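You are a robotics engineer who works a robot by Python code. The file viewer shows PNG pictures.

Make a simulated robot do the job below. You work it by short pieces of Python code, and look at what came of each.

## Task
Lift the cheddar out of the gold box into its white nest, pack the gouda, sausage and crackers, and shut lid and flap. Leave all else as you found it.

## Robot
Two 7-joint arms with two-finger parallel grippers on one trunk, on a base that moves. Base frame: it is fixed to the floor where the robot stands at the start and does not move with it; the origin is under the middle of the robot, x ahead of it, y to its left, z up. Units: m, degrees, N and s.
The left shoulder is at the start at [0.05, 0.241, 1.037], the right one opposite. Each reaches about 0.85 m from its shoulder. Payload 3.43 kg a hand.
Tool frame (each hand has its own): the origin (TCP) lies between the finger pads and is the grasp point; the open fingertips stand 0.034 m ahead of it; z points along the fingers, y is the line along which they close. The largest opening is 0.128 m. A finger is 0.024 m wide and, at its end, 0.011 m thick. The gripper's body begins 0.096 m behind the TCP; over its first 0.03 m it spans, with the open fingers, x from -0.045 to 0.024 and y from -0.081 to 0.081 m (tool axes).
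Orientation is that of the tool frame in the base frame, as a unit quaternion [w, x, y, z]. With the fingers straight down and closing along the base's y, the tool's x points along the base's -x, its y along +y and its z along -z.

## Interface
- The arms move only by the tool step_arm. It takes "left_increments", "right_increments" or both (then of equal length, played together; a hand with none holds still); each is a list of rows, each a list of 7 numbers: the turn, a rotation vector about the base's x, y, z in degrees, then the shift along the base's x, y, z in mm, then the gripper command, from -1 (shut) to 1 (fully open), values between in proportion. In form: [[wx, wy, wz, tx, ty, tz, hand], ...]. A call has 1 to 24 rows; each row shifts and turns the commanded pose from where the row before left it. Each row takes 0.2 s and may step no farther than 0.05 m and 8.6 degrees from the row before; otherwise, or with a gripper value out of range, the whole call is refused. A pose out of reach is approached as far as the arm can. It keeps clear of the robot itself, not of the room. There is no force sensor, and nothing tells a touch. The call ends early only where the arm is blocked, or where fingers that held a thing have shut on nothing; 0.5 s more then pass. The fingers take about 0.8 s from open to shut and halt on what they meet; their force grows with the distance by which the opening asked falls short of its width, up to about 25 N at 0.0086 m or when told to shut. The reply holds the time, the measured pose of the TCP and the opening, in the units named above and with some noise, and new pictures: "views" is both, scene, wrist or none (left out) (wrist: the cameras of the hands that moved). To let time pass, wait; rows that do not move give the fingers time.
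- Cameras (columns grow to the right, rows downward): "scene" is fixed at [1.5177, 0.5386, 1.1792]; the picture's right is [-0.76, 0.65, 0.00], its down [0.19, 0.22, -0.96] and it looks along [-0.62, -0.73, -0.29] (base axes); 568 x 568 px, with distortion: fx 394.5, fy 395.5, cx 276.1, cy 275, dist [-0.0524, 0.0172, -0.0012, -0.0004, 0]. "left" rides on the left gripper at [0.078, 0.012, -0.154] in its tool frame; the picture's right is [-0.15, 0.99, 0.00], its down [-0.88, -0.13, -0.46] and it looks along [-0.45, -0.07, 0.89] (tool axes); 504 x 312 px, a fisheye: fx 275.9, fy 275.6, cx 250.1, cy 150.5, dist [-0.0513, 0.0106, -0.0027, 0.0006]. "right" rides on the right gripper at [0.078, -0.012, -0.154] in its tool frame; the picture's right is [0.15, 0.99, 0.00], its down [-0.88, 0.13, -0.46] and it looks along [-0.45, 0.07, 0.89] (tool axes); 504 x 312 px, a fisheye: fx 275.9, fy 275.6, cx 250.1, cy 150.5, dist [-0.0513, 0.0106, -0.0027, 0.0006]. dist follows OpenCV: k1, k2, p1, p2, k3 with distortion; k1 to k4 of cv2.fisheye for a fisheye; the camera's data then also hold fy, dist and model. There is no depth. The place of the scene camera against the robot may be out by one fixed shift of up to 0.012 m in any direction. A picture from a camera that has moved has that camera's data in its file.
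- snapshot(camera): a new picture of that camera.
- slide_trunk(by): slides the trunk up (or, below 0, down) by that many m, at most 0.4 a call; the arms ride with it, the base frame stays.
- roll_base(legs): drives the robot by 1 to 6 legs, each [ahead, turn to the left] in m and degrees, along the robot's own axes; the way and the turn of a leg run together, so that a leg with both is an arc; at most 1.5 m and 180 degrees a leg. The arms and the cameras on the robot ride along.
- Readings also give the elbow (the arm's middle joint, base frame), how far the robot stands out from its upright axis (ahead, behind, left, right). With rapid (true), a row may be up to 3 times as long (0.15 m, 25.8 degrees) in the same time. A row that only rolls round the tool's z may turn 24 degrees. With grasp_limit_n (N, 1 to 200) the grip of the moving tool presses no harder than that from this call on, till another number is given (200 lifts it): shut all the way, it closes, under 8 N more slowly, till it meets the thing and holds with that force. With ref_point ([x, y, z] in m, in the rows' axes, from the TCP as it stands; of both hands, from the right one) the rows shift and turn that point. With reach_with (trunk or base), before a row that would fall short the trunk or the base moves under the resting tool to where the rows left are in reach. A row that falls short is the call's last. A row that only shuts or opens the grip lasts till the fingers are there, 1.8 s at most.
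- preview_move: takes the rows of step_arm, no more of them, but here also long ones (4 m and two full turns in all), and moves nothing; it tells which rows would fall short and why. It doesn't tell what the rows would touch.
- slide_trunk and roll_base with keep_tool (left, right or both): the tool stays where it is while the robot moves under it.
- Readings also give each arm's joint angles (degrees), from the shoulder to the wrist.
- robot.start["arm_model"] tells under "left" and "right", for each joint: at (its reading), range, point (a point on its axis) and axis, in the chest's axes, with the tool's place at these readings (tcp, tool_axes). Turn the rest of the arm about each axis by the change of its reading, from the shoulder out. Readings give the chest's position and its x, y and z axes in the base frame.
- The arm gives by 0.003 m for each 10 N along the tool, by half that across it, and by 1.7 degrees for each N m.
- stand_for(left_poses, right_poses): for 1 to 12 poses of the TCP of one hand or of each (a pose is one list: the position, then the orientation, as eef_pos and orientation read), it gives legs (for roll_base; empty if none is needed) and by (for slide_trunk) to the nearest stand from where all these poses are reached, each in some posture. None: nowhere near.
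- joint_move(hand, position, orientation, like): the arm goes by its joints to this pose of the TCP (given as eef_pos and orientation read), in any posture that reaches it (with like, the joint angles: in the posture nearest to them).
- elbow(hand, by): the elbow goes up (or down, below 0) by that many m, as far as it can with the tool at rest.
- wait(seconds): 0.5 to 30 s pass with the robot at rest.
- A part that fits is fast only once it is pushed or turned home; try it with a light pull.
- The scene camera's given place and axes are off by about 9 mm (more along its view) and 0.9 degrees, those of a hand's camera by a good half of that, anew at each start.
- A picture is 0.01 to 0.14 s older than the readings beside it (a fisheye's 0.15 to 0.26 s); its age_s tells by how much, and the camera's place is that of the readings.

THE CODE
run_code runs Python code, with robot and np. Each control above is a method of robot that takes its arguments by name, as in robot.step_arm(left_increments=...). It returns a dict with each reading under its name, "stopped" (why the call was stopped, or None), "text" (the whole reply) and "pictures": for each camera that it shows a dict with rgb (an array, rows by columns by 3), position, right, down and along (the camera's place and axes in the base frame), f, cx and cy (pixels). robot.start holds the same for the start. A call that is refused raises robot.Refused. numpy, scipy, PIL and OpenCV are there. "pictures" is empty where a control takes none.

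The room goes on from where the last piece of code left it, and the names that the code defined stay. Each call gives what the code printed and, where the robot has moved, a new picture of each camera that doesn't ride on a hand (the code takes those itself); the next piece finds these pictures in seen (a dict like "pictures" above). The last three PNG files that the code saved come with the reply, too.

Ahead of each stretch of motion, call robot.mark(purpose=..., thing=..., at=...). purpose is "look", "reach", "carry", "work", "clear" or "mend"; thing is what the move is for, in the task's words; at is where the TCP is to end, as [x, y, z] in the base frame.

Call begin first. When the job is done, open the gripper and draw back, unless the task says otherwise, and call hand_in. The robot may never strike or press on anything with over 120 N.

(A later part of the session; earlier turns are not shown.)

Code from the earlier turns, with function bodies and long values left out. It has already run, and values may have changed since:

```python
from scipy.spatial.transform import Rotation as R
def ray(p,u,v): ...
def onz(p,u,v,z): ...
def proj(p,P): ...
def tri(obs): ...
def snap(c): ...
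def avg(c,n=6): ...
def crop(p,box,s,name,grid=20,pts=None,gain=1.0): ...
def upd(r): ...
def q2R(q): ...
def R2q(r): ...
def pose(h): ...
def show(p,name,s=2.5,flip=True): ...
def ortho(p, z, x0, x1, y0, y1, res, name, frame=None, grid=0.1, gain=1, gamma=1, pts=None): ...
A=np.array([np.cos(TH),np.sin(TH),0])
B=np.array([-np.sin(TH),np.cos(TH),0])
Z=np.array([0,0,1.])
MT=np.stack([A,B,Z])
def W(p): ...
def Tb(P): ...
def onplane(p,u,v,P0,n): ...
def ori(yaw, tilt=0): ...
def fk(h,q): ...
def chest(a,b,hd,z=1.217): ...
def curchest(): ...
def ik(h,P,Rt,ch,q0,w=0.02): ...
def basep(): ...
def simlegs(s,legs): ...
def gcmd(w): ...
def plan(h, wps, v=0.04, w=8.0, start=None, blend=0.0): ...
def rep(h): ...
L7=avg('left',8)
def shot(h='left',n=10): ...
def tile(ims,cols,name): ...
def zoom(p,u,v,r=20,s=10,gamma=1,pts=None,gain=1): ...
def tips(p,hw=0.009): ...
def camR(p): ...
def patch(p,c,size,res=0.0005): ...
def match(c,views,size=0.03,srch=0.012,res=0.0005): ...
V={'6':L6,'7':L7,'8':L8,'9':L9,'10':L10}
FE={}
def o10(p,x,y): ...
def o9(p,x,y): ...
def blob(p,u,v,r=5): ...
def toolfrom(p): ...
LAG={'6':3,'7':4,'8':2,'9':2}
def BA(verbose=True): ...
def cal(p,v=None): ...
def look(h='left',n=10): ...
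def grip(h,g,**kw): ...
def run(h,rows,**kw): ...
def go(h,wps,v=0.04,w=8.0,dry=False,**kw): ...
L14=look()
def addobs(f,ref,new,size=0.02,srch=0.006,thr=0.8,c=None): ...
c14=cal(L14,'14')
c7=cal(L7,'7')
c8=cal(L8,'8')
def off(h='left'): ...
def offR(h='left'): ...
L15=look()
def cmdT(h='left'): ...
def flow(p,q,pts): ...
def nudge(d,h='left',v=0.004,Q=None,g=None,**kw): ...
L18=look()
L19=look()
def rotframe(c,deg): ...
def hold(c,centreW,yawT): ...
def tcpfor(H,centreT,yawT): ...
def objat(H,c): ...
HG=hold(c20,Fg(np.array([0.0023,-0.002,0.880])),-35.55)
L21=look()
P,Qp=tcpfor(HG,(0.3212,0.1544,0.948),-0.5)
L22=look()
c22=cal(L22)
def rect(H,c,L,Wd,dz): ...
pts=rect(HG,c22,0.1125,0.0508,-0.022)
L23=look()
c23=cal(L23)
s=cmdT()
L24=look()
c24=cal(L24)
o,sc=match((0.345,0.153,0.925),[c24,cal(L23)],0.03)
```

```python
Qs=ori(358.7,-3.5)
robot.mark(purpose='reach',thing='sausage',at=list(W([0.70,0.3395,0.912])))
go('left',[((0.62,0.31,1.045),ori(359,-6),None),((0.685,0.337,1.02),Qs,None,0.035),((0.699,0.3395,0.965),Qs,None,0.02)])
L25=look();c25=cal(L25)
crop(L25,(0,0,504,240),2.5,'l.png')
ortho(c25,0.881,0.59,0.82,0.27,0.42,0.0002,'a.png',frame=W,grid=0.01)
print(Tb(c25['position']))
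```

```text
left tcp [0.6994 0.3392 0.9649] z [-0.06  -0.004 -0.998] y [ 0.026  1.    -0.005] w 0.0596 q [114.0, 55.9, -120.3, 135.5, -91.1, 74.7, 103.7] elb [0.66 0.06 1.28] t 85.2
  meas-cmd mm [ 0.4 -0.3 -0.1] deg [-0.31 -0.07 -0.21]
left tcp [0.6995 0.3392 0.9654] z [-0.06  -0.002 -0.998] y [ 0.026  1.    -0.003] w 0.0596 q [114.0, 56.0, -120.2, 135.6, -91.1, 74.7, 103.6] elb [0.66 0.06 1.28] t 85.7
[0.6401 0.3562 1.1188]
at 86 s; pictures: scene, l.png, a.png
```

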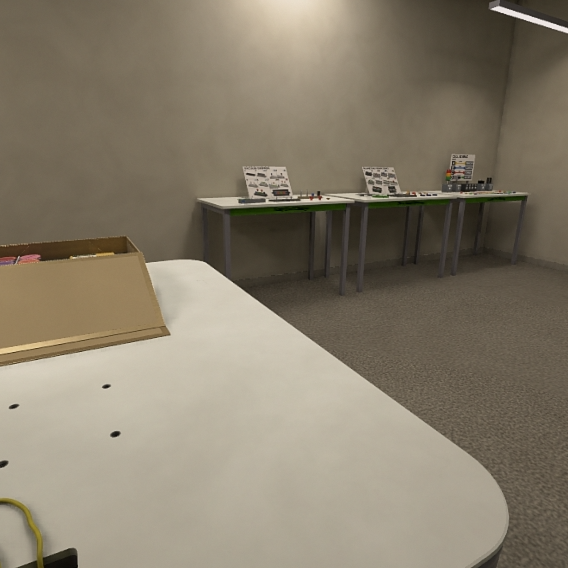

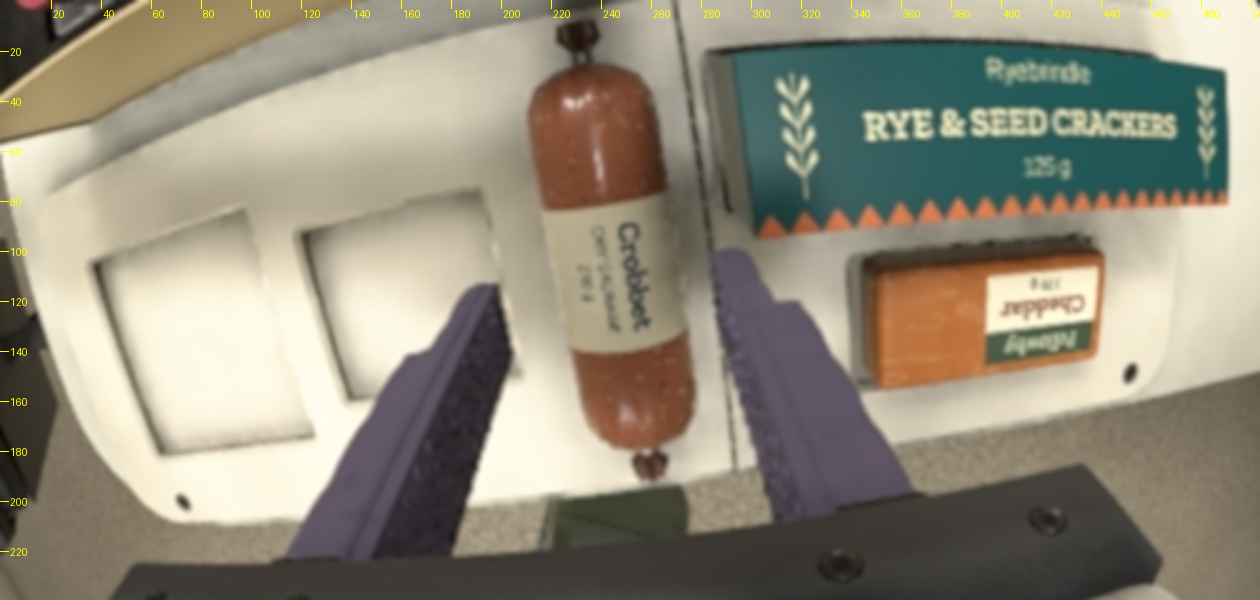

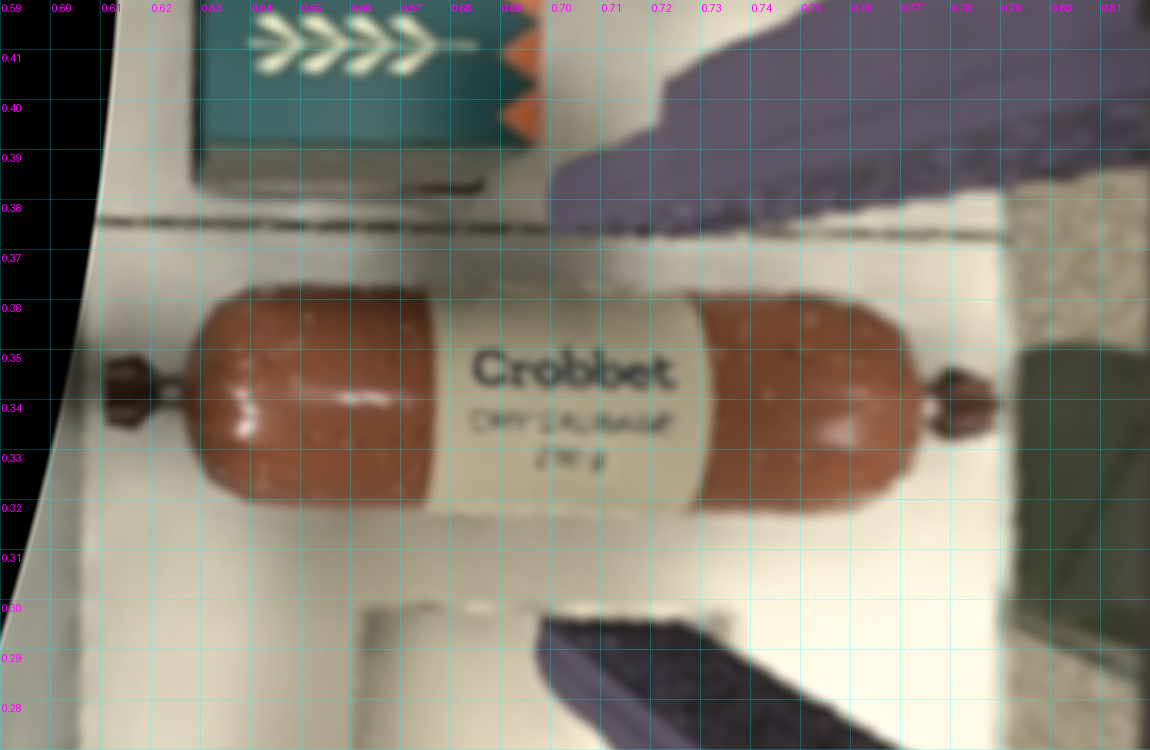

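```python
V.update({'25':L25,'18':L18,'15':L15,'21':L21,'22':L22,'24':L24,'19':L19})
addobs('screw','14',['18','25']);addobs('chev1','14',['15','18','25'],size=0.016);addobs('chev2','7',['18','25'],size=0.03,srch=0.004);addobs('txt','7',['15','18','25'],size=0.025)
for f in ['flapN','creaseN']: addobs(f,'14',['15','18','21','24'],thr=0.85)
for f in ['flapF','creaseF']: addobs(f,'10',['19','21','24'],thr=0.85)
addobs('sp_lt','10',['22'],size=0.01,srch=0.004,thr=0.9)
FE['hole2']['19']=blob(L19,90,19,7)
for nm,c,sz in [('sau_txt',(0.699,0.342,0.911),0.022)]:
    o,sc=match(c,[c25,c8],sz);FE[nm]=dict(zip(['25','8'],o));print(sc)
FE['knot']={'25':(230.5,12.5),'7':(242.5,199),'8':(249.5,147),'14':(233,212.5)}
FE['knot2']={'25':(259.5,184.5),'7':(342.5,183.5)}
LAG['7']=5
MX,DV,XS=BA()
```

```text
screw 18 [0.81] [280.4   9.6]
screw 25 [0.89] [451.7 148.2]
chev1 15 [0.93] [104.9  33.3]
chev1 18 [0.97] [143.6  41.4]
chev1 25 [0.96] [480.4  51.3]
chev2 18 [0.88] [181.1 201.1]
chev2 25 [0.88] [327.8  46. ]
txt 15 [0.93] [112.4  76. ]
txt 18 [0.97] [149.5  74.3]
txt 25 [0.98] [460.6  49. ]
flapN 15 [0.96] [69.  42.7]
flapN 18 [0.99] [102.3  45.8]
flapN 21 [0.95] [475.3 219.8]
flapN 24 [0.94] [480.4 213. ]
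creaseN 15 [0.93] [76.9 82.3]
creaseN 18 [0.97] [108.7  79.6]
creaseN 21 [0.7] [461.4 228.1]
creaseN 24 [0.66] [466.8 217.9]
flapF 19 [0.88] [11.7 47. ]
flapF 21 [0.99] [448.1  13.9]
flapF 24 [1.0] [470.9  16.1]
creaseF 19 [0.54] [ 2.8 66.2]
creaseF 21 [0.99] [433.1  12.2]
creaseF 24 [1.0] [457.1  13.5]
sp_lt 22 [0.96] [339.6  37. ]
[0.93]
mount [-0.0085  0.0035  0.0024 -0.0023 -0.002   0.0006 -0.0004 -0.001 ] sd [0.0005 0.0003 0.0011 0.0014 0.0018 0.0012 0.0002 0.001 ] cost 41.293633245682514
lab1 [0.2825 0.1549 0.9258] {'8': [0.1, -0.2], '9': [-0.0, 0.0], '10': [-0.0, 0.1], '11': [-0.0, -0.0]}
lab2 [0.3248 0.1568 0.9257] {'8': [-0.1, -0.5], '9': [-0.1, 0.1], '10': [-0.0, 0.1], '11': [-0.0, 0.0]}
chev1 [0.6596 0.573  0.9221] {'7': [0.1, -0.2], '8': [0.1, -0.0], '14': [-0.1, 0.2], '25': [0.0, -0.2], '18': [0.1, 0.2], '15': [0.0, -0.1]}
chev2 [0.6526 0.4092 0.922 ] {'7': [0.1, -0.2], '8': [-0.0, 0.4], '25': [0.2, -0.2], '18': [0.1, 0.1]}
txt [0.6582 0.5422 0.9221] {'7': [0.1, 0.0], '8': [0.1, -0.1], '25': [-0.0, -0.2], '18': [0.1, 0.1], '15': [-0.0, -0.1]}
oliv [0.5127 0.3062 0.918 ] {'8': [-0.0, -0.1], '9': [-0.1, 0.1]}
sp_rb [0.3987 0.1966 0.9183] {'8': [-0.1, 0.5], '9': [-0.1, 0.1], '10': [0.3, -0.3]}
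sn_rb [0.4187 0.2105 0.9183] {'8': [-0.0, 0.2], '9': [0.2, -0.2], '10': [-0.0, 0.1]}
sp_lt [0.2543 0.2444 0.9185] {'8': [0.1, -0.1], '10': [0.1, 0.0], '11': [0.1, -0.1], '12': [0.0, -0.1], '13': [-0.1, 0.0], '22': [-0.1, 0.2]}
sp_rt [0.399  0.2439 0.9183] {'8': [-0.1, 0.1], '9': [0.1, -0.0]}
cp_rb [0.4495 0.2648 0.9183] {'8': [-0.1, 0.3], '9': [0.2, -0.1]}
flapN [0.5787 0.5898 0.8597] {'7': [-0.0, -0.2], '8': [0.1, 0.2], '9': [0.0, 0.4], '10': [-0.2, -0.2], '14': [0.1, -0.1], '18': [-0.3, 0.2], '15': [-0.0, 0.0], '21': [0.2, -0.1], '24': [-0.2, -0.0]}
creaseN [0.5776 0.5471 0.8599] {'7': [0.2, -0.3], '8': [-0.5, -0.1], '10': [-0.3, -0.1], '14': [0.3, -0.2], '18': [-0.0, -0.2], '15': [-0.2, 0.3]}
flapF [0.2251 0.5906 0.8596] {'6': [-0.2, -0.2], '7': [0.2, 1.2], '10': [0.0, -0.4], '21': [0.5, 0.1], '24': [0.4, -0.1], '19': [0.1, 0.1]}
creaseF [0.2254 0.551  0.8598] {'6': [0.5, 0.1], '7': [-0.1, -0.3], '10': [0.6, 0.1], '14': [-0.0, -0.2], '21': [-0.6, 0.1], '24': [-0.3, -0.0]}
screw [0.7857 0.5806 0.8726] {'7': [-0.4, 0.4], '8': [-0.2, 0.0], '14': [-0.2, 0.2], '25': [-0.0, 0.7], '18': [0.1, -0.9]}
hole2 [0.351  0.7242 0.8582] {'6': [-0.2, -0.1], '7': [-0.2, -0.0], '9': [-0.1, -0.0], '19': [-0.0, 0.0]}
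sau_txt [0.7    0.3414 0.9064] {'8': [0.3, 0.0], '25': [-0.1, -0.1]}
knot [0.6145 0.3414 0.8816] {'7': [-0.7, 0.3], '8': [0.2, -0.7], '14': [0.1, 0.0], '25': [-0.1, 0.4]}
knot2 [0.7795 0.3391 0.8834] {'7': [0.3, 0.2], '25': [0.1, -0.2]}
[[-0.3, -0.2], [0.0, -0.5], [-0.5, 0.4], [0.1, 0.4], [0.4, -0.5], [0.6, 0.1], [-0.4, 0.5]]
6 [ 0.7 -0.6 -0.2] [-1.9 -1.7  0.2]
7 [-0.8 -0.6  5.6] [-13.7   5.5 -39.4]
8 [ 0.3 -0.1 -0. ] [-1.   0.3 -3. ]
9 [1.8 1.  0.4] [ 1.  -1.9 -7.2]
10 [-0.2  0.5 -0. ] [0.1 0.8 0.4]
11 [-0.2  0.1  0.1] [0.1 0.1 0. ]
12 [-0.3  0.   0. ] [0.  0.  0.1]
13 [-0.  -0.4 -0.1] [-0.1 -0.   0.2]
14 [ 0.2 -0.  -0.5] [-0.  -0.4 -0.7]
25 [-0.5 -0.2  0. ] [ 0.2 -0.2  0.2]
18 [0.3 0.1 0.4] [0.3 0.1 0.7]
15 [-0.3  0.2  0.3] [-0.   0.4  0.3]
21 [ 0.2  0.1 -0. ] [ 0.1 -0.3 -0.1]
22 [ 0.4 -0.3 -0.2] [-0.1 -0.1 -0.1]
24 [-0.2 -0.1 -0. ] [-0.1  0.3  0.2]
19 [ 0.1 -0.1 -0.1] [ 0.  -0.2  0.2]
at 86 s; pictures: none, as the robot has not moved
```

```python
Qs=ori(359.3,-3.5)
go('left',[((0.7008,0.3403,0.935),Qs,gcmd(0.056),0.015),((0.7008,0.3403,0.9163),Qs,None,0.009)])
grip('left',-1,grasp_limit_n=20)
L26=look();c26=cal(L26);print(Tb(c26['tcp']))
ortho(c26,0.884,0.59,0.82,0.27,0.42,0.0002,'a.png',frame=W,grid=0.01)
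robot.mark(purpose='carry',thing='sausage',at=list(W([0.327,0.221,0.956])))
s=cmdT()
go('left',[(s+[0,0,0.012],Qs,None,0.006),(s+[0,0,0.035],Qs,None,0.012)])
L27=look();c27=cal(L27);print(flow(L26,L27,[[245,115],[240,140],[258,200]]))
crop(L27,(0,0,504,240),2.5,'l.png')
```

```text
left tcp [0.6994 0.3409 0.917 ] z [-0.058 -0.004 -0.998] y [ 0.018  1.    -0.005] w 0.0564 q [107.8, 53.4, -124.5, 133.9, -99.7, 69.5, 107.3] elb [0.65 0.07 1.27] t 87.4
  meas-cmd mm [-1.4  0.6  0.7] deg [-0.28 -0.18 -0.35]
left tcp [0.7002 0.3413 0.9166] z [-0.057 -0.008 -0.998] y [ 0.018  1.    -0.009] w 0.0453 q [107.8, 53.2, -124.6, 133.9, -99.6, 69.6, 107.3] elb [0.65 0.07 1.26] t 88.3
  meas-cmd mm [-0.6  1.   0.3] deg [-0.51 -0.21 -0.34]
left tcp [0.7003 0.3415 0.9166] z [-0.057 -0.01  -0.998] y [ 0.018  1.    -0.011] w 0.0451 q [107.8, 53.1, -124.5, 133.8, -99.5, 69.7, 107.3] elb [0.65 0.07 1.26] t 88.8
[0.7003 0.341  0.9166]
left tcp [0.701  0.341  0.9507] z [-0.06  -0.004 -0.998] y [ 0.018  1.    -0.005] w 0.0451 q [112.0, 54.8, -121.1, 135.1, -93.5, 73.3, 105.5] elb [0.66 0.06 1.28] t 90.2
  meas-cmd mm [ 0.2  0.7 -0.6] deg [-0.29 -0.07 -0.34]
left tcp [0.701  0.3411 0.9504] z [-0.058 -0.006 -0.998] y [ 0.018  1.    -0.007] w 0.0451 q [111.9, 54.7, -121.1, 135.1, -93.4, 73.3, 105.5] elb [0.66 0.06 1.28] t 90.7
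[[  0.13   0.05]
 [  0.1   -0.01]
 [-18.56  81.87]]
at 91 s; pictures: scene, a.png, l.png
```

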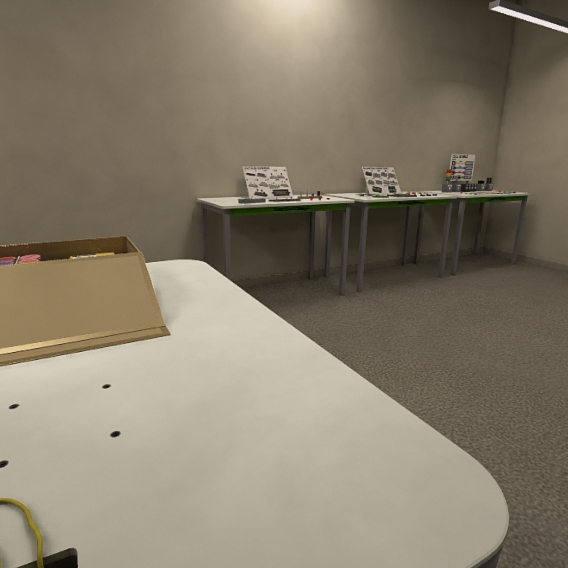

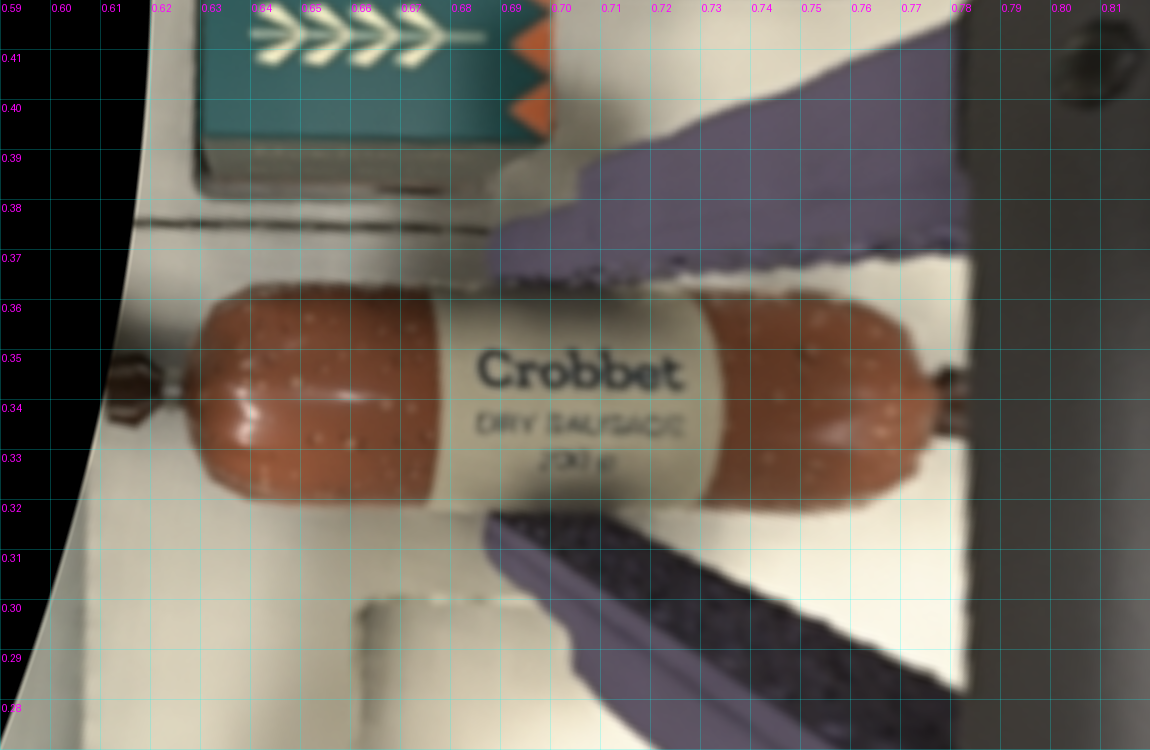

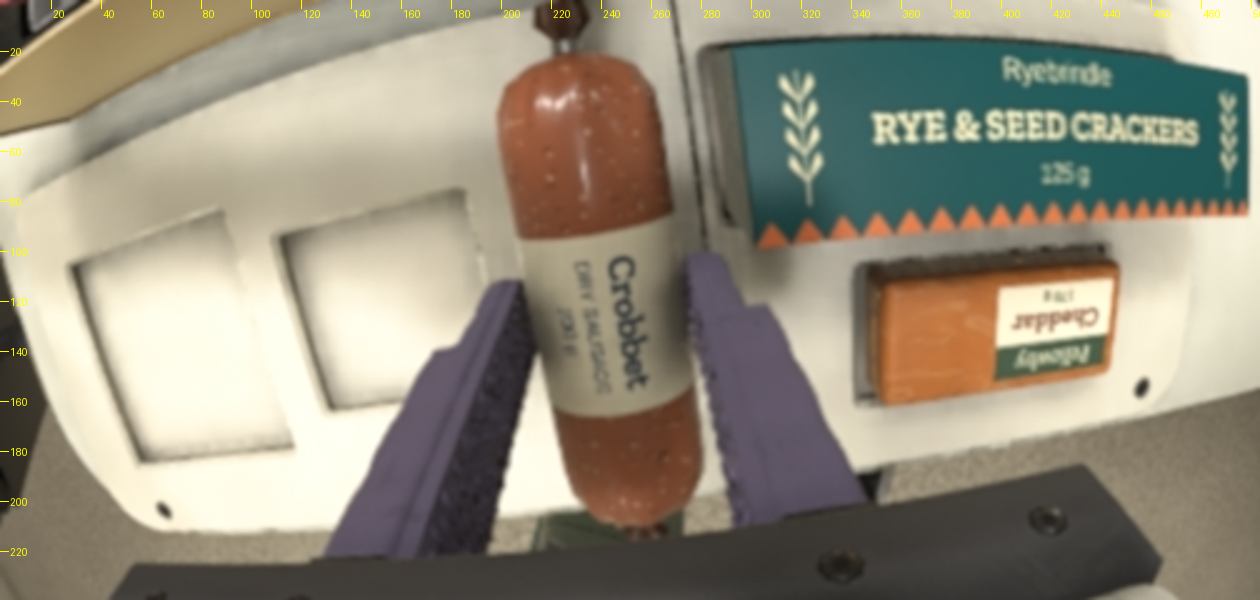

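```python
HS=hold(c26,W([0.699,0.3403,0.884]),-1.0)
P,Qp=tcpfor(HS,(0.3252,0.2208,0.948),-0.5);print(P)
Qp=ori(359.7,-3.5);o=np.array([0,0.0008,-0.0005]);P=Tb(W((0.3252,0.2208,0.948))-Qp.apply(HS[0]));print(P)
go('left',[((0.697,0.338,1.02),Qs,None,0.024),((0.66,0.325,1.055),Qs,None,0.028),((0.37,0.232,1.05),Qp,None,0.036),(P-o+[0.008,0.001,0.045],Qp,None,0.025),(P-o+[0,0,0.025],Qp,None,0.02),(P-o,Qp,None,0.011)])
L28=look();c28=cal(L28);print(objat(HS,c28),flow(L26,L28,[[245,115],[240,140]]))
pts=rect(HS,c28,0.1446,0.045,0);print(np.array(pts))
ortho(c28,0.9183,0.21,0.48,0.09,0.35,0.00025,'a.png',frame=W,grid=0.01,gamma=0.55,pts=[p[:2] for p in pts])
S=avg('scene');crop(S,(20,180,160,290),7,'s.png')
```

```text
[0.3265 0.2216 0.9806]
[0.3266 0.2212 0.9806]
left tcp [0.3255 0.2222 0.9796] z [-0.06  -0.002 -0.998] y [ 0.01   1.    -0.003] w 0.0451 q [97.1, 40.9, -113.0, 33.9, -73.1, 81.2, 19.2] elb [0.63 0.14 1.24] t 95.3
  meas-cmd mm [-1.1  1.8 -1.5] deg [-0.16 -0.06 -0.29]
left tcp [0.3257 0.2225 0.9796] z [-0.06  -0.002 -0.998] y [ 0.01   1.    -0.003] w 0.0451 q [97.1, 40.8, -113.0, 34.0, -73.1, 81.2, 19.2] elb [0.63 0.14 1.24] t 95.8
(array([0.3242, 0.2211, 0.9475]), array([ 0.43,  0.19, -0.65])) [[  0.28  -0.01]
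 [-78.15 231.14]]
[[0.2517 0.1995 0.9476]
 [0.2522 0.2444 0.9479]
 [0.3962 0.1978 0.9471]
 [0.3968 0.2428 0.9474]]
at 96 s; pictures: scene, a.png, s.png
```

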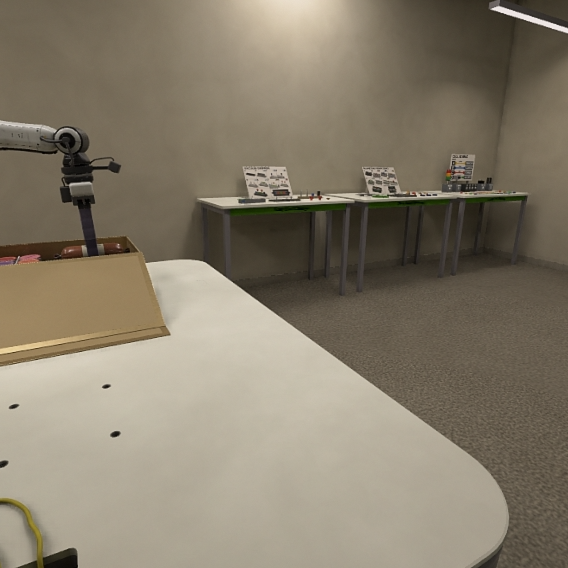

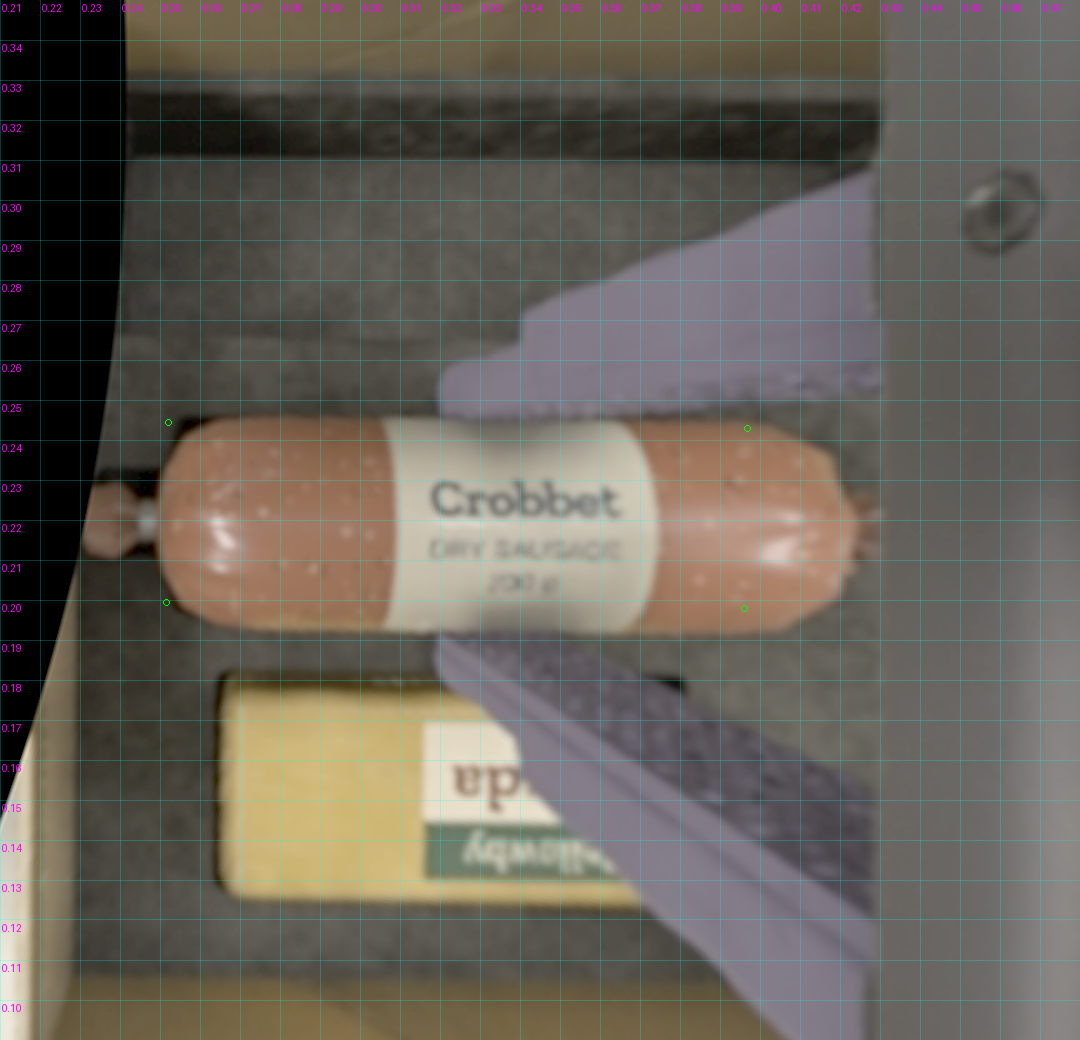

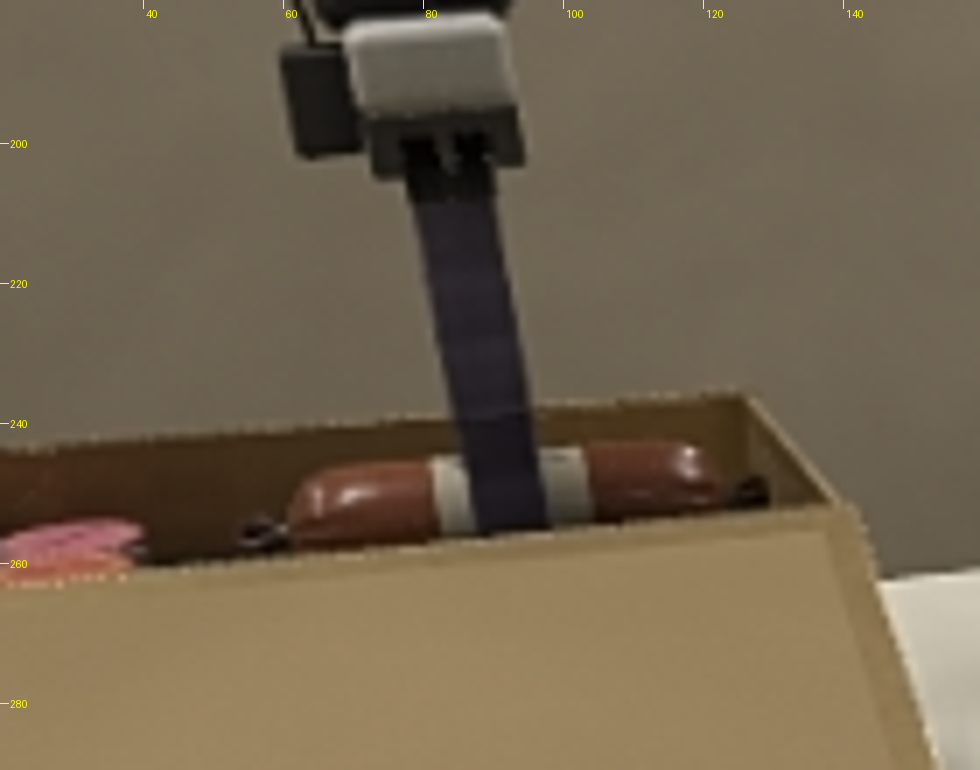

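```python
nudge([0.0008,0,-0.0255],v=0.0045)
L29=look();c29=cal(L29);print(objat(HS,c29),flow(L28,L29,[[245,115],[240,140]]))
ortho(c29,0.9183,0.21,0.48,0.09,0.35,0.00025,'a.png',frame=W,grid=0.01,gamma=0.55)
```

```text
left tcp [0.3257 0.2224 0.9554] z [-0.06  -0.002 -0.998] y [ 0.01   1.    -0.003] w 0.0451 q [94.5, 41.0, -112.7, 34.4, -73.1, 78.6, 19.6] elb [0.63 0.14 1.23] t 97.4
  meas-cmd mm [-1.7  2.  -0.2] deg [-0.16 -0.06 -0.29]
left tcp [0.3258 0.2224 0.9553] z [-0.06  -0.002 -0.998] y [ 0.01   1.    -0.003] w 0.0451 q [94.5, 41.0, -112.7, 34.4, -73.1, 78.6, 19.6] elb [0.63 0.14 1.23] t 97.9
(array([0.325 , 0.2212, 0.9224]), array([ 0.37,  0.14, -0.66])) [[-0.01 -0.03]
 [-0.04  0.02]]
at 98 s; pictures: scene, a.png
```

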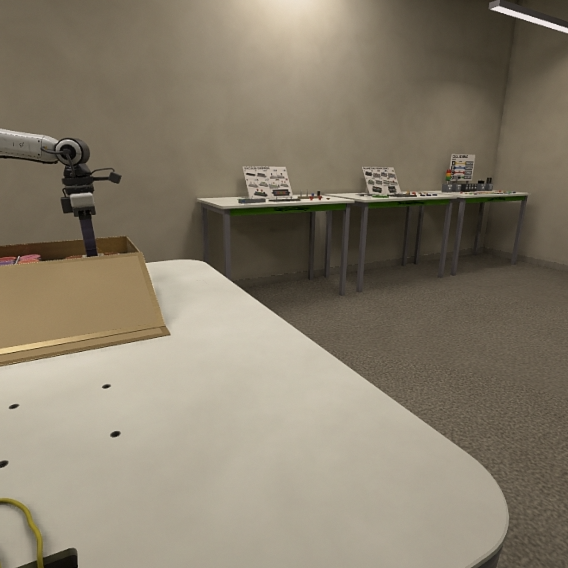

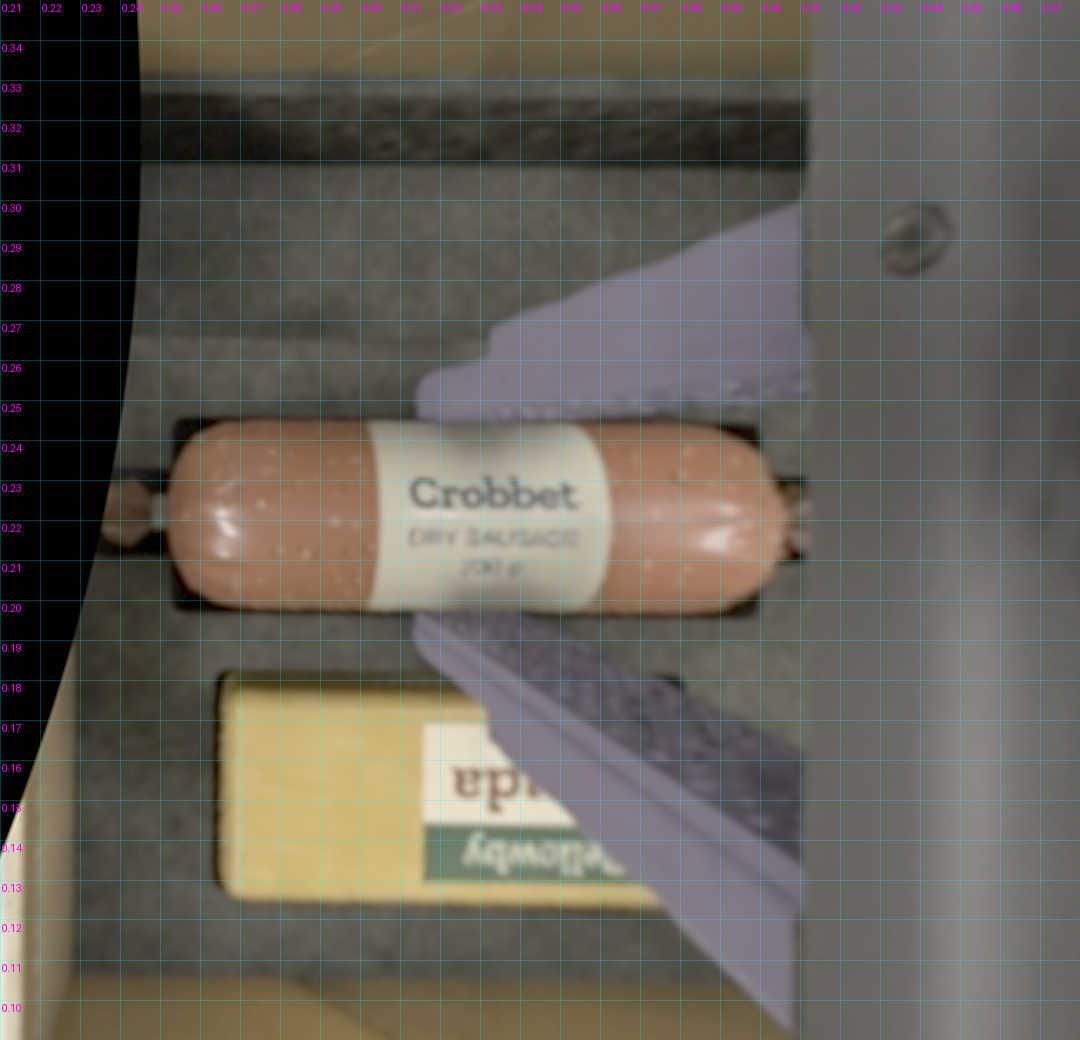

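```python
robot.mark(purpose='clear',thing='sausage',at=list(W([0.36,0.30,1.05])))
grip('left',gcmd(0.053))
s=cmdT()
go('left',[(s+[0,0,0.02],Qp,None,0.01),(s+[0.004,0.01,0.065],Qp,None,0.023),((0.36,0.30,1.055),ori(358,-14),gcmd(0.075),0.033)])
L30=look();c30=cal(L30);print(Tb(c30['position']))
crop(L30,(0,0,504,240),2.5,'l.png',gain=1.3)
ortho(c30,0.9183,0.21,0.48,0.11,0.37,0.00025,'a.png',frame=W,grid=0.01,gamma=0.6)
c25=cal(L25,'25');c18=cal(L18,'18');c14=cal(L14,'14');c7=cal(L7,'7')
tile([ortho(c,0.922,0.61,0.70,0.37,0.61,0.00025,None,frame=W,grid=0.01) for c in (c25,c18,c7)],3,'b.png')
```

```text
left tcp [0.3256 0.2226 0.9554] z [-0.06  -0.002 -0.998] y [ 0.01   1.    -0.003] w 0.053 q [94.4, 40.9, -112.7, 34.2, -73.0, 78.6, 19.4] elb [0.63 0.14 1.23] t 98.6
  meas-cmd mm [-1.7  2.2 -0.2] deg [-0.16 -0.06 -0.29]
left tcp [0.3578 0.3006 1.0557] z [-0.243  0.002 -0.97 ] y [ 0.04   0.999 -0.008] w 0.0749 q [112.1, 46.0, -117.0, 65.4, -81.6, 76.7, 42.9] elb [0.65 0.11 1.29] t 101.0
  meas-cmd mm [-2.2  0.6  0.7] deg [-0.43  0.09 -0.27]
left tcp [0.358  0.3008 1.0557] z [-0.244  0.006 -0.97 ] y [ 0.04   0.999 -0.004] w 0.0749 q [112.1, 46.0, -116.9, 65.3, -81.5, 76.7, 42.7] elb [0.64 0.11 1.3 ] t 101.5
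[0.3282 0.3178 1.2191]
at 102 s; pictures: scene, l.png, a.png, b.png
```

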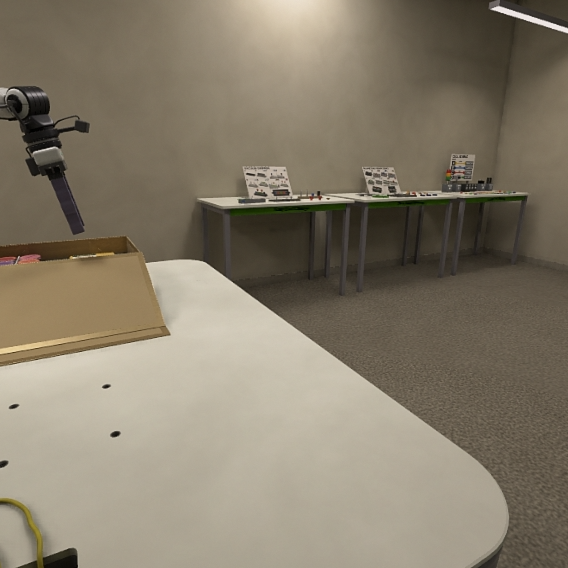

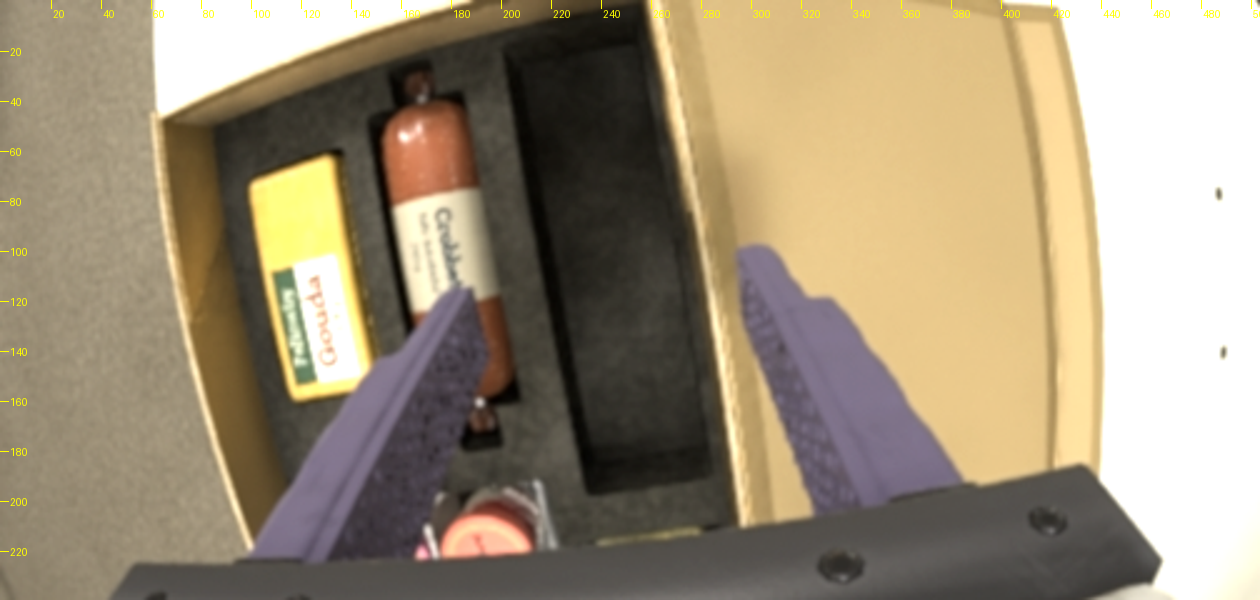

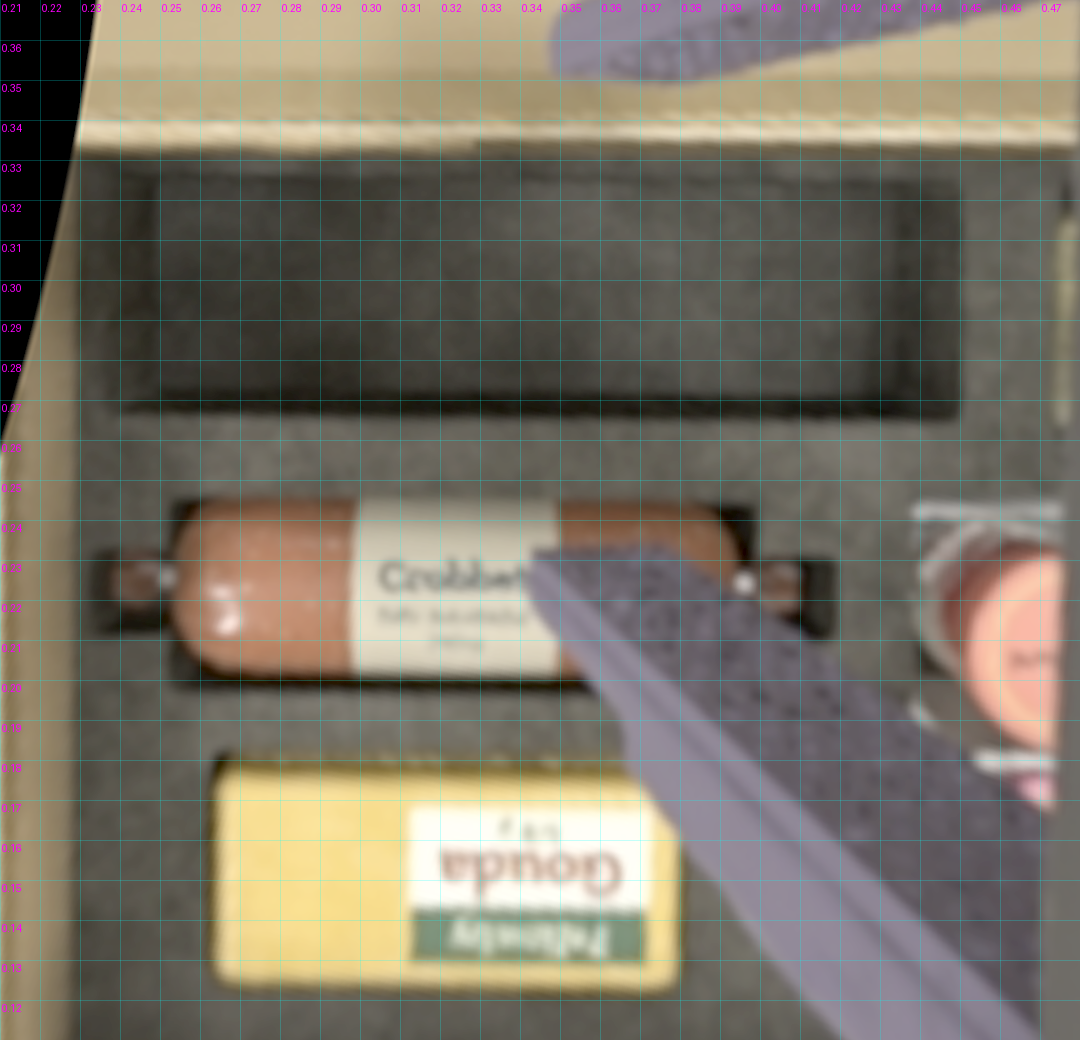

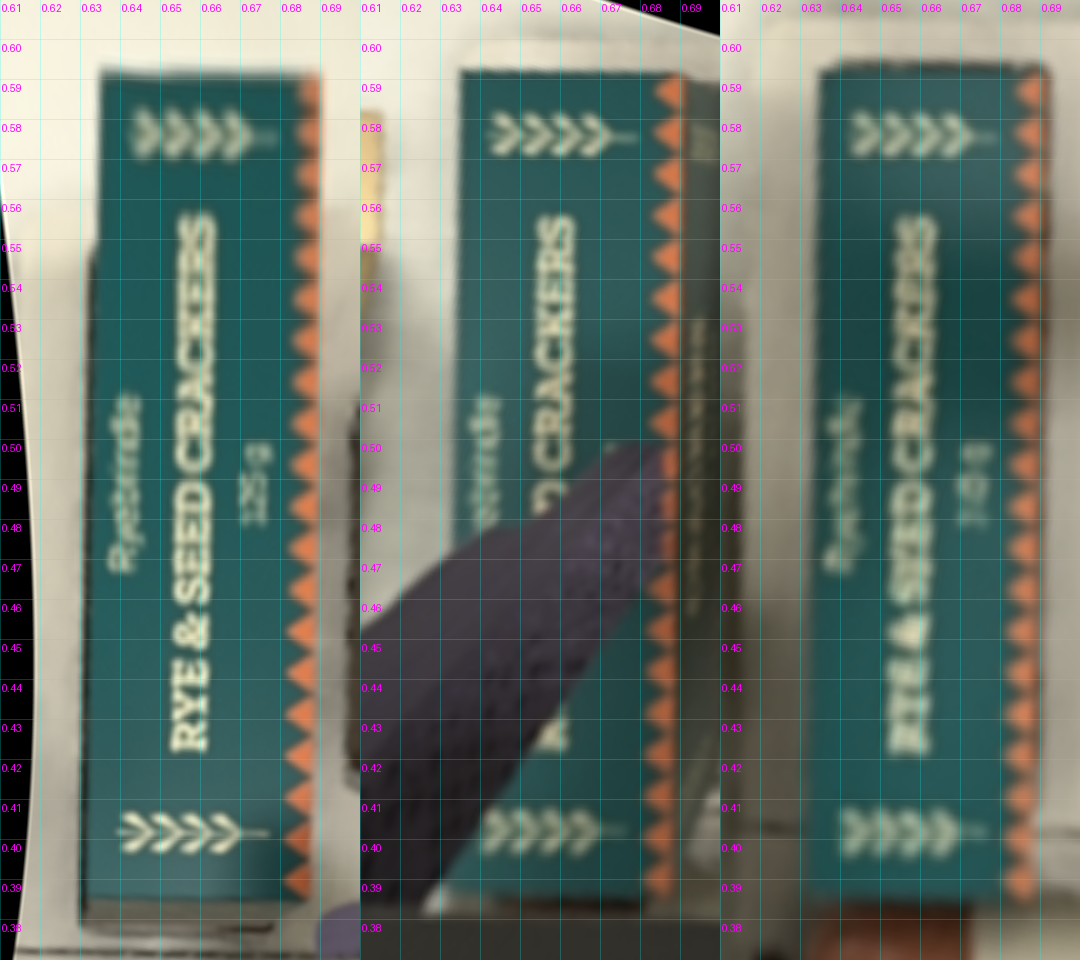

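```python
RT=R.from_matrix(MT.T)
def Ra(deg): return R.from_rotvec(A*np.radians(deg))
def Rb(deg): return R.from_rotvec(B*np.radians(deg))
def Rz(deg): return R.from_rotvec(Z*np.radians(deg))
def zy(z,y):
    z=np.array(z,float);z/=np.linalg.norm(z);y=np.array(y,float);y-=z*(y@z);y/=np.linalg.norm(y)
    return RT*R.from_matrix(np.stack([np.cross(y,z),y,z],1))
HB,HZ=0.3355,0.964
def lidpose(th,p,r,a,sgn,yaw=0):
    t=np.radians(th);pp=np.radians(p);n=np.array([0,-np.sin(t),np.cos(t)])
    Q=Rz(yaw)*Rb(-p)*zy([-1,0,0],sgn*n)
    return np.array([a,HB+r*np.cos(t),HZ+r*np.sin(t)]),Q
b0=basep()
for back in (0.15,0.22):
  s=simlegs(b0,[[-back,0]]);ch=chest(*s)
  for sgn in (1,-1):
    print('back',back,'sgn',sgn)
    best=None
    for j7 in (-120,0,120):
        P,Q=lidpose(-20,42,0.13,0.57,sgn);x=ik('left',W(P),Q,ch,np.array([80,30,-110,90,-100,60,j7]),w=0.05)
        if best is None or x[1]+x[2]<best[1]+best[2]: best=x
    q=best[0]
    for th,p in [(-20,42),(10,32),(40,22),(70,15),(100,15),(130,15),(155,15),(172,15)]:
        P,Q=lidpose(th,p,0.13,0.575,sgn);q,e,er,el=ik('left',W(P),Q,ch,q,w=0.05);print(' ',th,q.round(),round(e,4),round(er,1),el.round(2),'camdir',(MT@Q.apply([1,0,0])).round(1))
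```

```text
back 0.15 sgn 1
  -20 [ 101.   12. -134.   83. -126.   64. -170.] 0.0001 0.1 [0.78 0.22 1.26] camdir [-0.2 -0.9  0.3]
  10 [ 101.   15. -124.   89. -137.   78. -141.] 0.0 0.0 [0.77 0.2  1.26] camdir [ 0.1 -1.  -0.1]
  40 [ 106.   20. -126.   99. -144.   86. -108.] 0.0 0.0 [0.77 0.18 1.29] camdir [ 0.2 -0.8 -0.6]
  70 [ 112.   28. -130.  111. -151.   91.  -75.] 0.0001 0.1 [0.77 0.13 1.31] camdir [ 0.2 -0.3 -0.9]
  100 [ 113.   42. -130.  121. -159.   92.  -49.] 0.0001 0.1 [0.77 0.05 1.3 ] camdir [ 0.3  0.2 -1. ]
  130 [ 121.   46. -147.  126. -164.   87.  -11.] 0.0013 0.9 [0.79 0.02 1.32] camdir [ 0.2  0.6 -0.7]
  155 [ 115.   48. -147.  124. -164.   88.   15.] 0.0089 6.2 [0.78 0.02 1.29] camdir [ 0.1  0.9 -0.4]
  172 [ 110.   46. -147.  121. -164.   89.   36.] 0.0125 8.8 [0.77 0.03 1.28] camdir [ 0.   1.  -0.1]
back 0.15 sgn -1
  -20 [  90.   19. -116.   83. -137.   74.    1.] 0.0 0.0 [0.76 0.19 1.21] camdir [ 0.2  0.9 -0.3]
  10 [  98.   17. -120.   89. -140.   80.   37.] 0.0 0.0 [0.77 0.2  1.25] camdir [-0.1  1.   0.1]
  40 [ 106.   20. -125.   99. -144.   87.   72.] 0.0 0.0 [0.77 0.18 1.29] camdir [-0.2  0.8  0.6]
  70 [ 112.   28. -130.  111. -151.   91.  105.] 0.0001 0.1 [0.77 0.13 1.31] camdir [-0.2  0.3  0.9]
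  100 [ 112.   43. -129.  121. -160.   92.  130.] 0.0001 0.1 [0.77 0.05 1.29] camdir [-0.3 -0.2  1. ]
  130 [ 121.   46. -147.  126. -164.   87.  169.] 0.0012 0.9 [0.79 0.02 1.32] camdir [-0.2 -0.6  0.7]
  155 [ 102.   63. -122.  125. -164.   84.  172.] 0.0134 10.4 [ 0.8  -0.05  1.24] camdir [-0.1 -0.9  0.4]
  172 [  67.   71.  -83.  123. -164.   78.  172.] 0.021 16.6 [ 0.83 -0.08  1.17] camdir [-0.  -1.   0.1]
back 0.22 sgn 1
  -20 [  78.   14.  -96.   60. -146.   71.  161.] 0.0001 0.1 [0.84 0.18 1.15] camdir [-0.2 -0.9  0.3]
  10 [  70.   14.  -69.   66. -164.   81.  172.] 0.0082 7.9 [0.85 0.17 1.12] camdir [ 0.1 -1.  -0.1]
  40 [  59.   22.  -42.   83. -164.   80.  172.] 0.0262 25.0 [0.85 0.12 1.08] camdir [ 0.2 -0.8 -0.6]
  70 [  33.   18.   -5.  102. -164.   63.  172.] 0.0343 31.4 [0.93 0.09 0.98] camdir [ 0.2 -0.3 -0.9]
  100 [  24.  -23.   29.  108. -164.   36.  148.] 0.0298 23.8 [1.07 0.25 0.96] camdir [ 0.3  0.2 -1. ]
  130 [  24.  -23.   36.  110. -164.   41.  172.] 0.0267 18.4 [1.06 0.25 0.96] camdir [ 0.2  0.6 -0.7]
  155 [  19.  -23.   39.  101. -138.   21.  172.] 0.0297 20.1 [1.09 0.23 0.95] camdir [ 0.1  0.9 -0.4]
  172 [  15.  -23.   35.   95. -118.    5.  172.] 0.0256 18.7 [1.1  0.23 0.94] camdir [ 0.   1.  -0.1]
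back 0.22 sgn -1
  -20 [  86.   11. -114.   60. -133.   65.  -11.] 0.0 0.0 [0.84 0.19 1.19] camdir [ 0.2  0.9 -0.3]
  10 [  94.   11. -118.   68. -138.   71.   26.] 0.0 0.0 [0.84 0.19 1.23] camdir [-0.1  1.   0.1]
  40 [ 101.   16. -123.   81. -144.   77.   64.] 0.0 0.0 [0.83 0.17 1.27] camdir [-0.2  0.8  0.6]
  70 [ 108.   24. -127.   94. -151.   81.   99.] 0.0001 0.0 [0.83 0.12 1.29] camdir [-0.2  0.3  0.9]
  100 [ 109.   38. -127.  105. -158.   82.  126.] 0.0001 0.1 [0.83 0.05 1.29] camdir [-0.3 -0.2  1. ]
  130 [ 112.   45. -136.  111. -164.   79.  162.] 0.0004 0.3 [0.84 0.   1.29] camdir [-0.2 -0.6  0.7]
  155 [  99.   56. -120.  110. -164.   77.  172.] 0.0094 8.1 [ 0.84 -0.04  1.24] camdir [-0.1 -0.9  0.4]
  172 [  74.   62.  -90.  108. -164.   73.  172.] 0.0166 14.6 [ 0.86 -0.07  1.17] camdir [-0.  -1.   0.1]
at 102 s; pictures: none, as the robot has not moved
```

```python
Qc=ori(269.3,0)
robot.mark(purpose='reach',thing='crackers',at=list(W([0.6616,0.4955,0.949])))
go('left',[((0.62,0.47,1.035),ori(280,-2),None),((0.655,0.493,1.01),Qc,None,0.03),((0.6616,0.4955,0.975),Qc,gcmd(0.07),0.018)])
L31=look();c31=cal(L31);print(Tb(c31['tcp']))
ortho(c31,0.922,0.59,0.78,0.37,0.61,0.00025,'a.png',frame=W,grid=0.01)
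```

```text
left tcp [0.6613 0.4967 0.9742] z [-0.005 -0.003 -1.   ] y [ 1.    -0.018 -0.005] w 0.07 q [105.7, 27.7, -110.7, 103.0, -79.3, 74.5, 8.8] elb [0.63 0.21 1.28] t 104.7
  meas-cmd mm [-0.3  1.2 -0.8] deg [-0.19  0.31 -0.36]
left tcp [0.6611 0.4972 0.9729] z [-0.004 -0.002 -1.   ] y [ 1.    -0.018 -0.004] w 0.07 q [105.7, 27.8, -110.6, 103.1, -79.2, 74.5, 8.8] elb [0.63 0.21 1.28] t 105.2
[0.661  0.4964 0.9736]
at 105 s; pictures: scene, a.png
```

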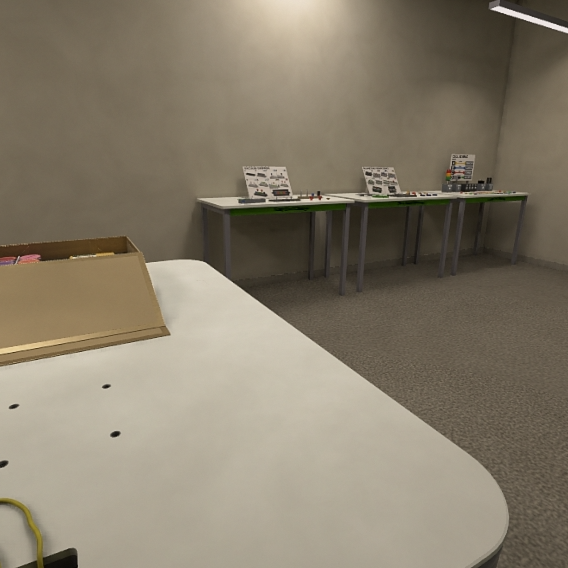

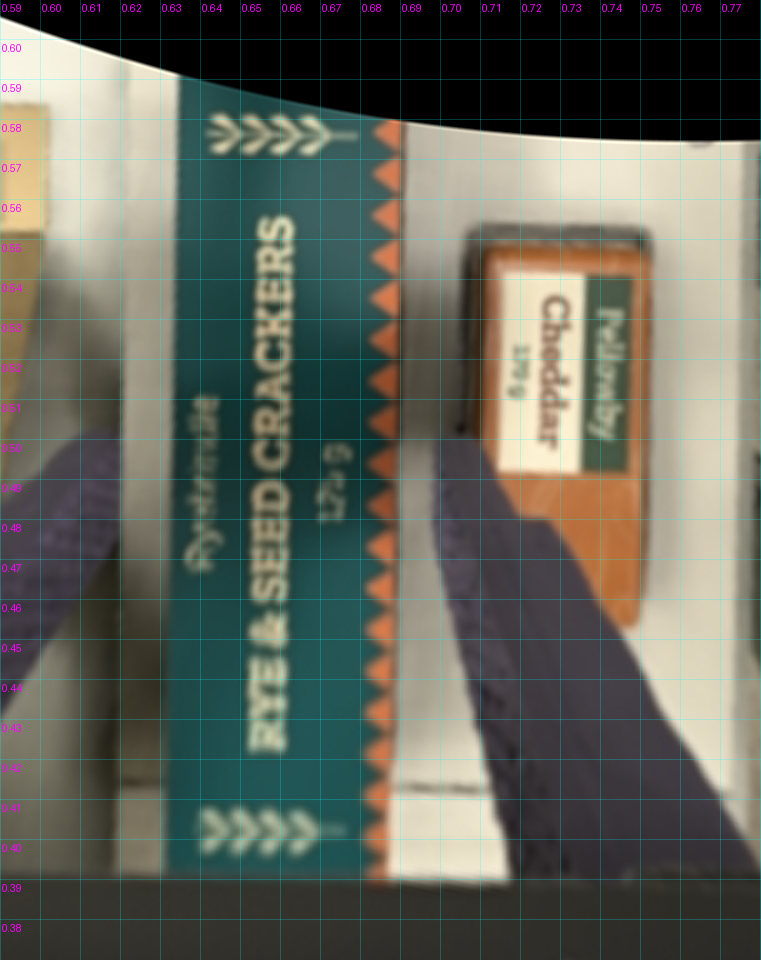

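```python
go('left',[((0.6615,0.4955,0.9495),Qc,None,0.009)])
grip('left',-1,grasp_limit_n=14)
L32=look();c32=cal(L32);print(Tb(c32['tcp']))
ortho(c32,0.922,0.61,0.72,0.38,0.60,0.0002,'a.png',frame=W,grid=0.01)
```

```text
left tcp [0.6602 0.4964 0.9487] z [-0.004 -0.002 -1.   ] y [ 1.    -0.018 -0.004] w 0.07 q [103.0, 27.2, -112.1, 102.5, -81.9, 72.2, 9.3] elb [0.63 0.21 1.27] t 106.3
  meas-cmd mm [-1.3  0.9 -0.8] deg [-0.11  0.23 -0.36]
left tcp [0.6604 0.4961 0.9488] z [-0.004 -0.002 -1.   ] y [ 1.    -0.018 -0.004] w 0.0566 q [103.0, 27.3, -112.1, 102.6, -82.0, 72.2, 9.4] elb [0.63 0.21 1.27] t 107.5
  meas-cmd mm [-1.1  0.6 -0.7] deg [-0.11  0.23 -0.36]
left tcp [0.6604 0.496  0.9488] z [-0.006 -0.001 -1.   ] y [ 1.    -0.018 -0.006] w 0.0561 q [103.0, 27.3, -112.1, 102.6, -82.0, 72.2, 9.4] elb [0.63 0.21 1.27] t 108.0
[0.6603 0.4962 0.9487]
at 108 s; pictures: scene, a.png
```

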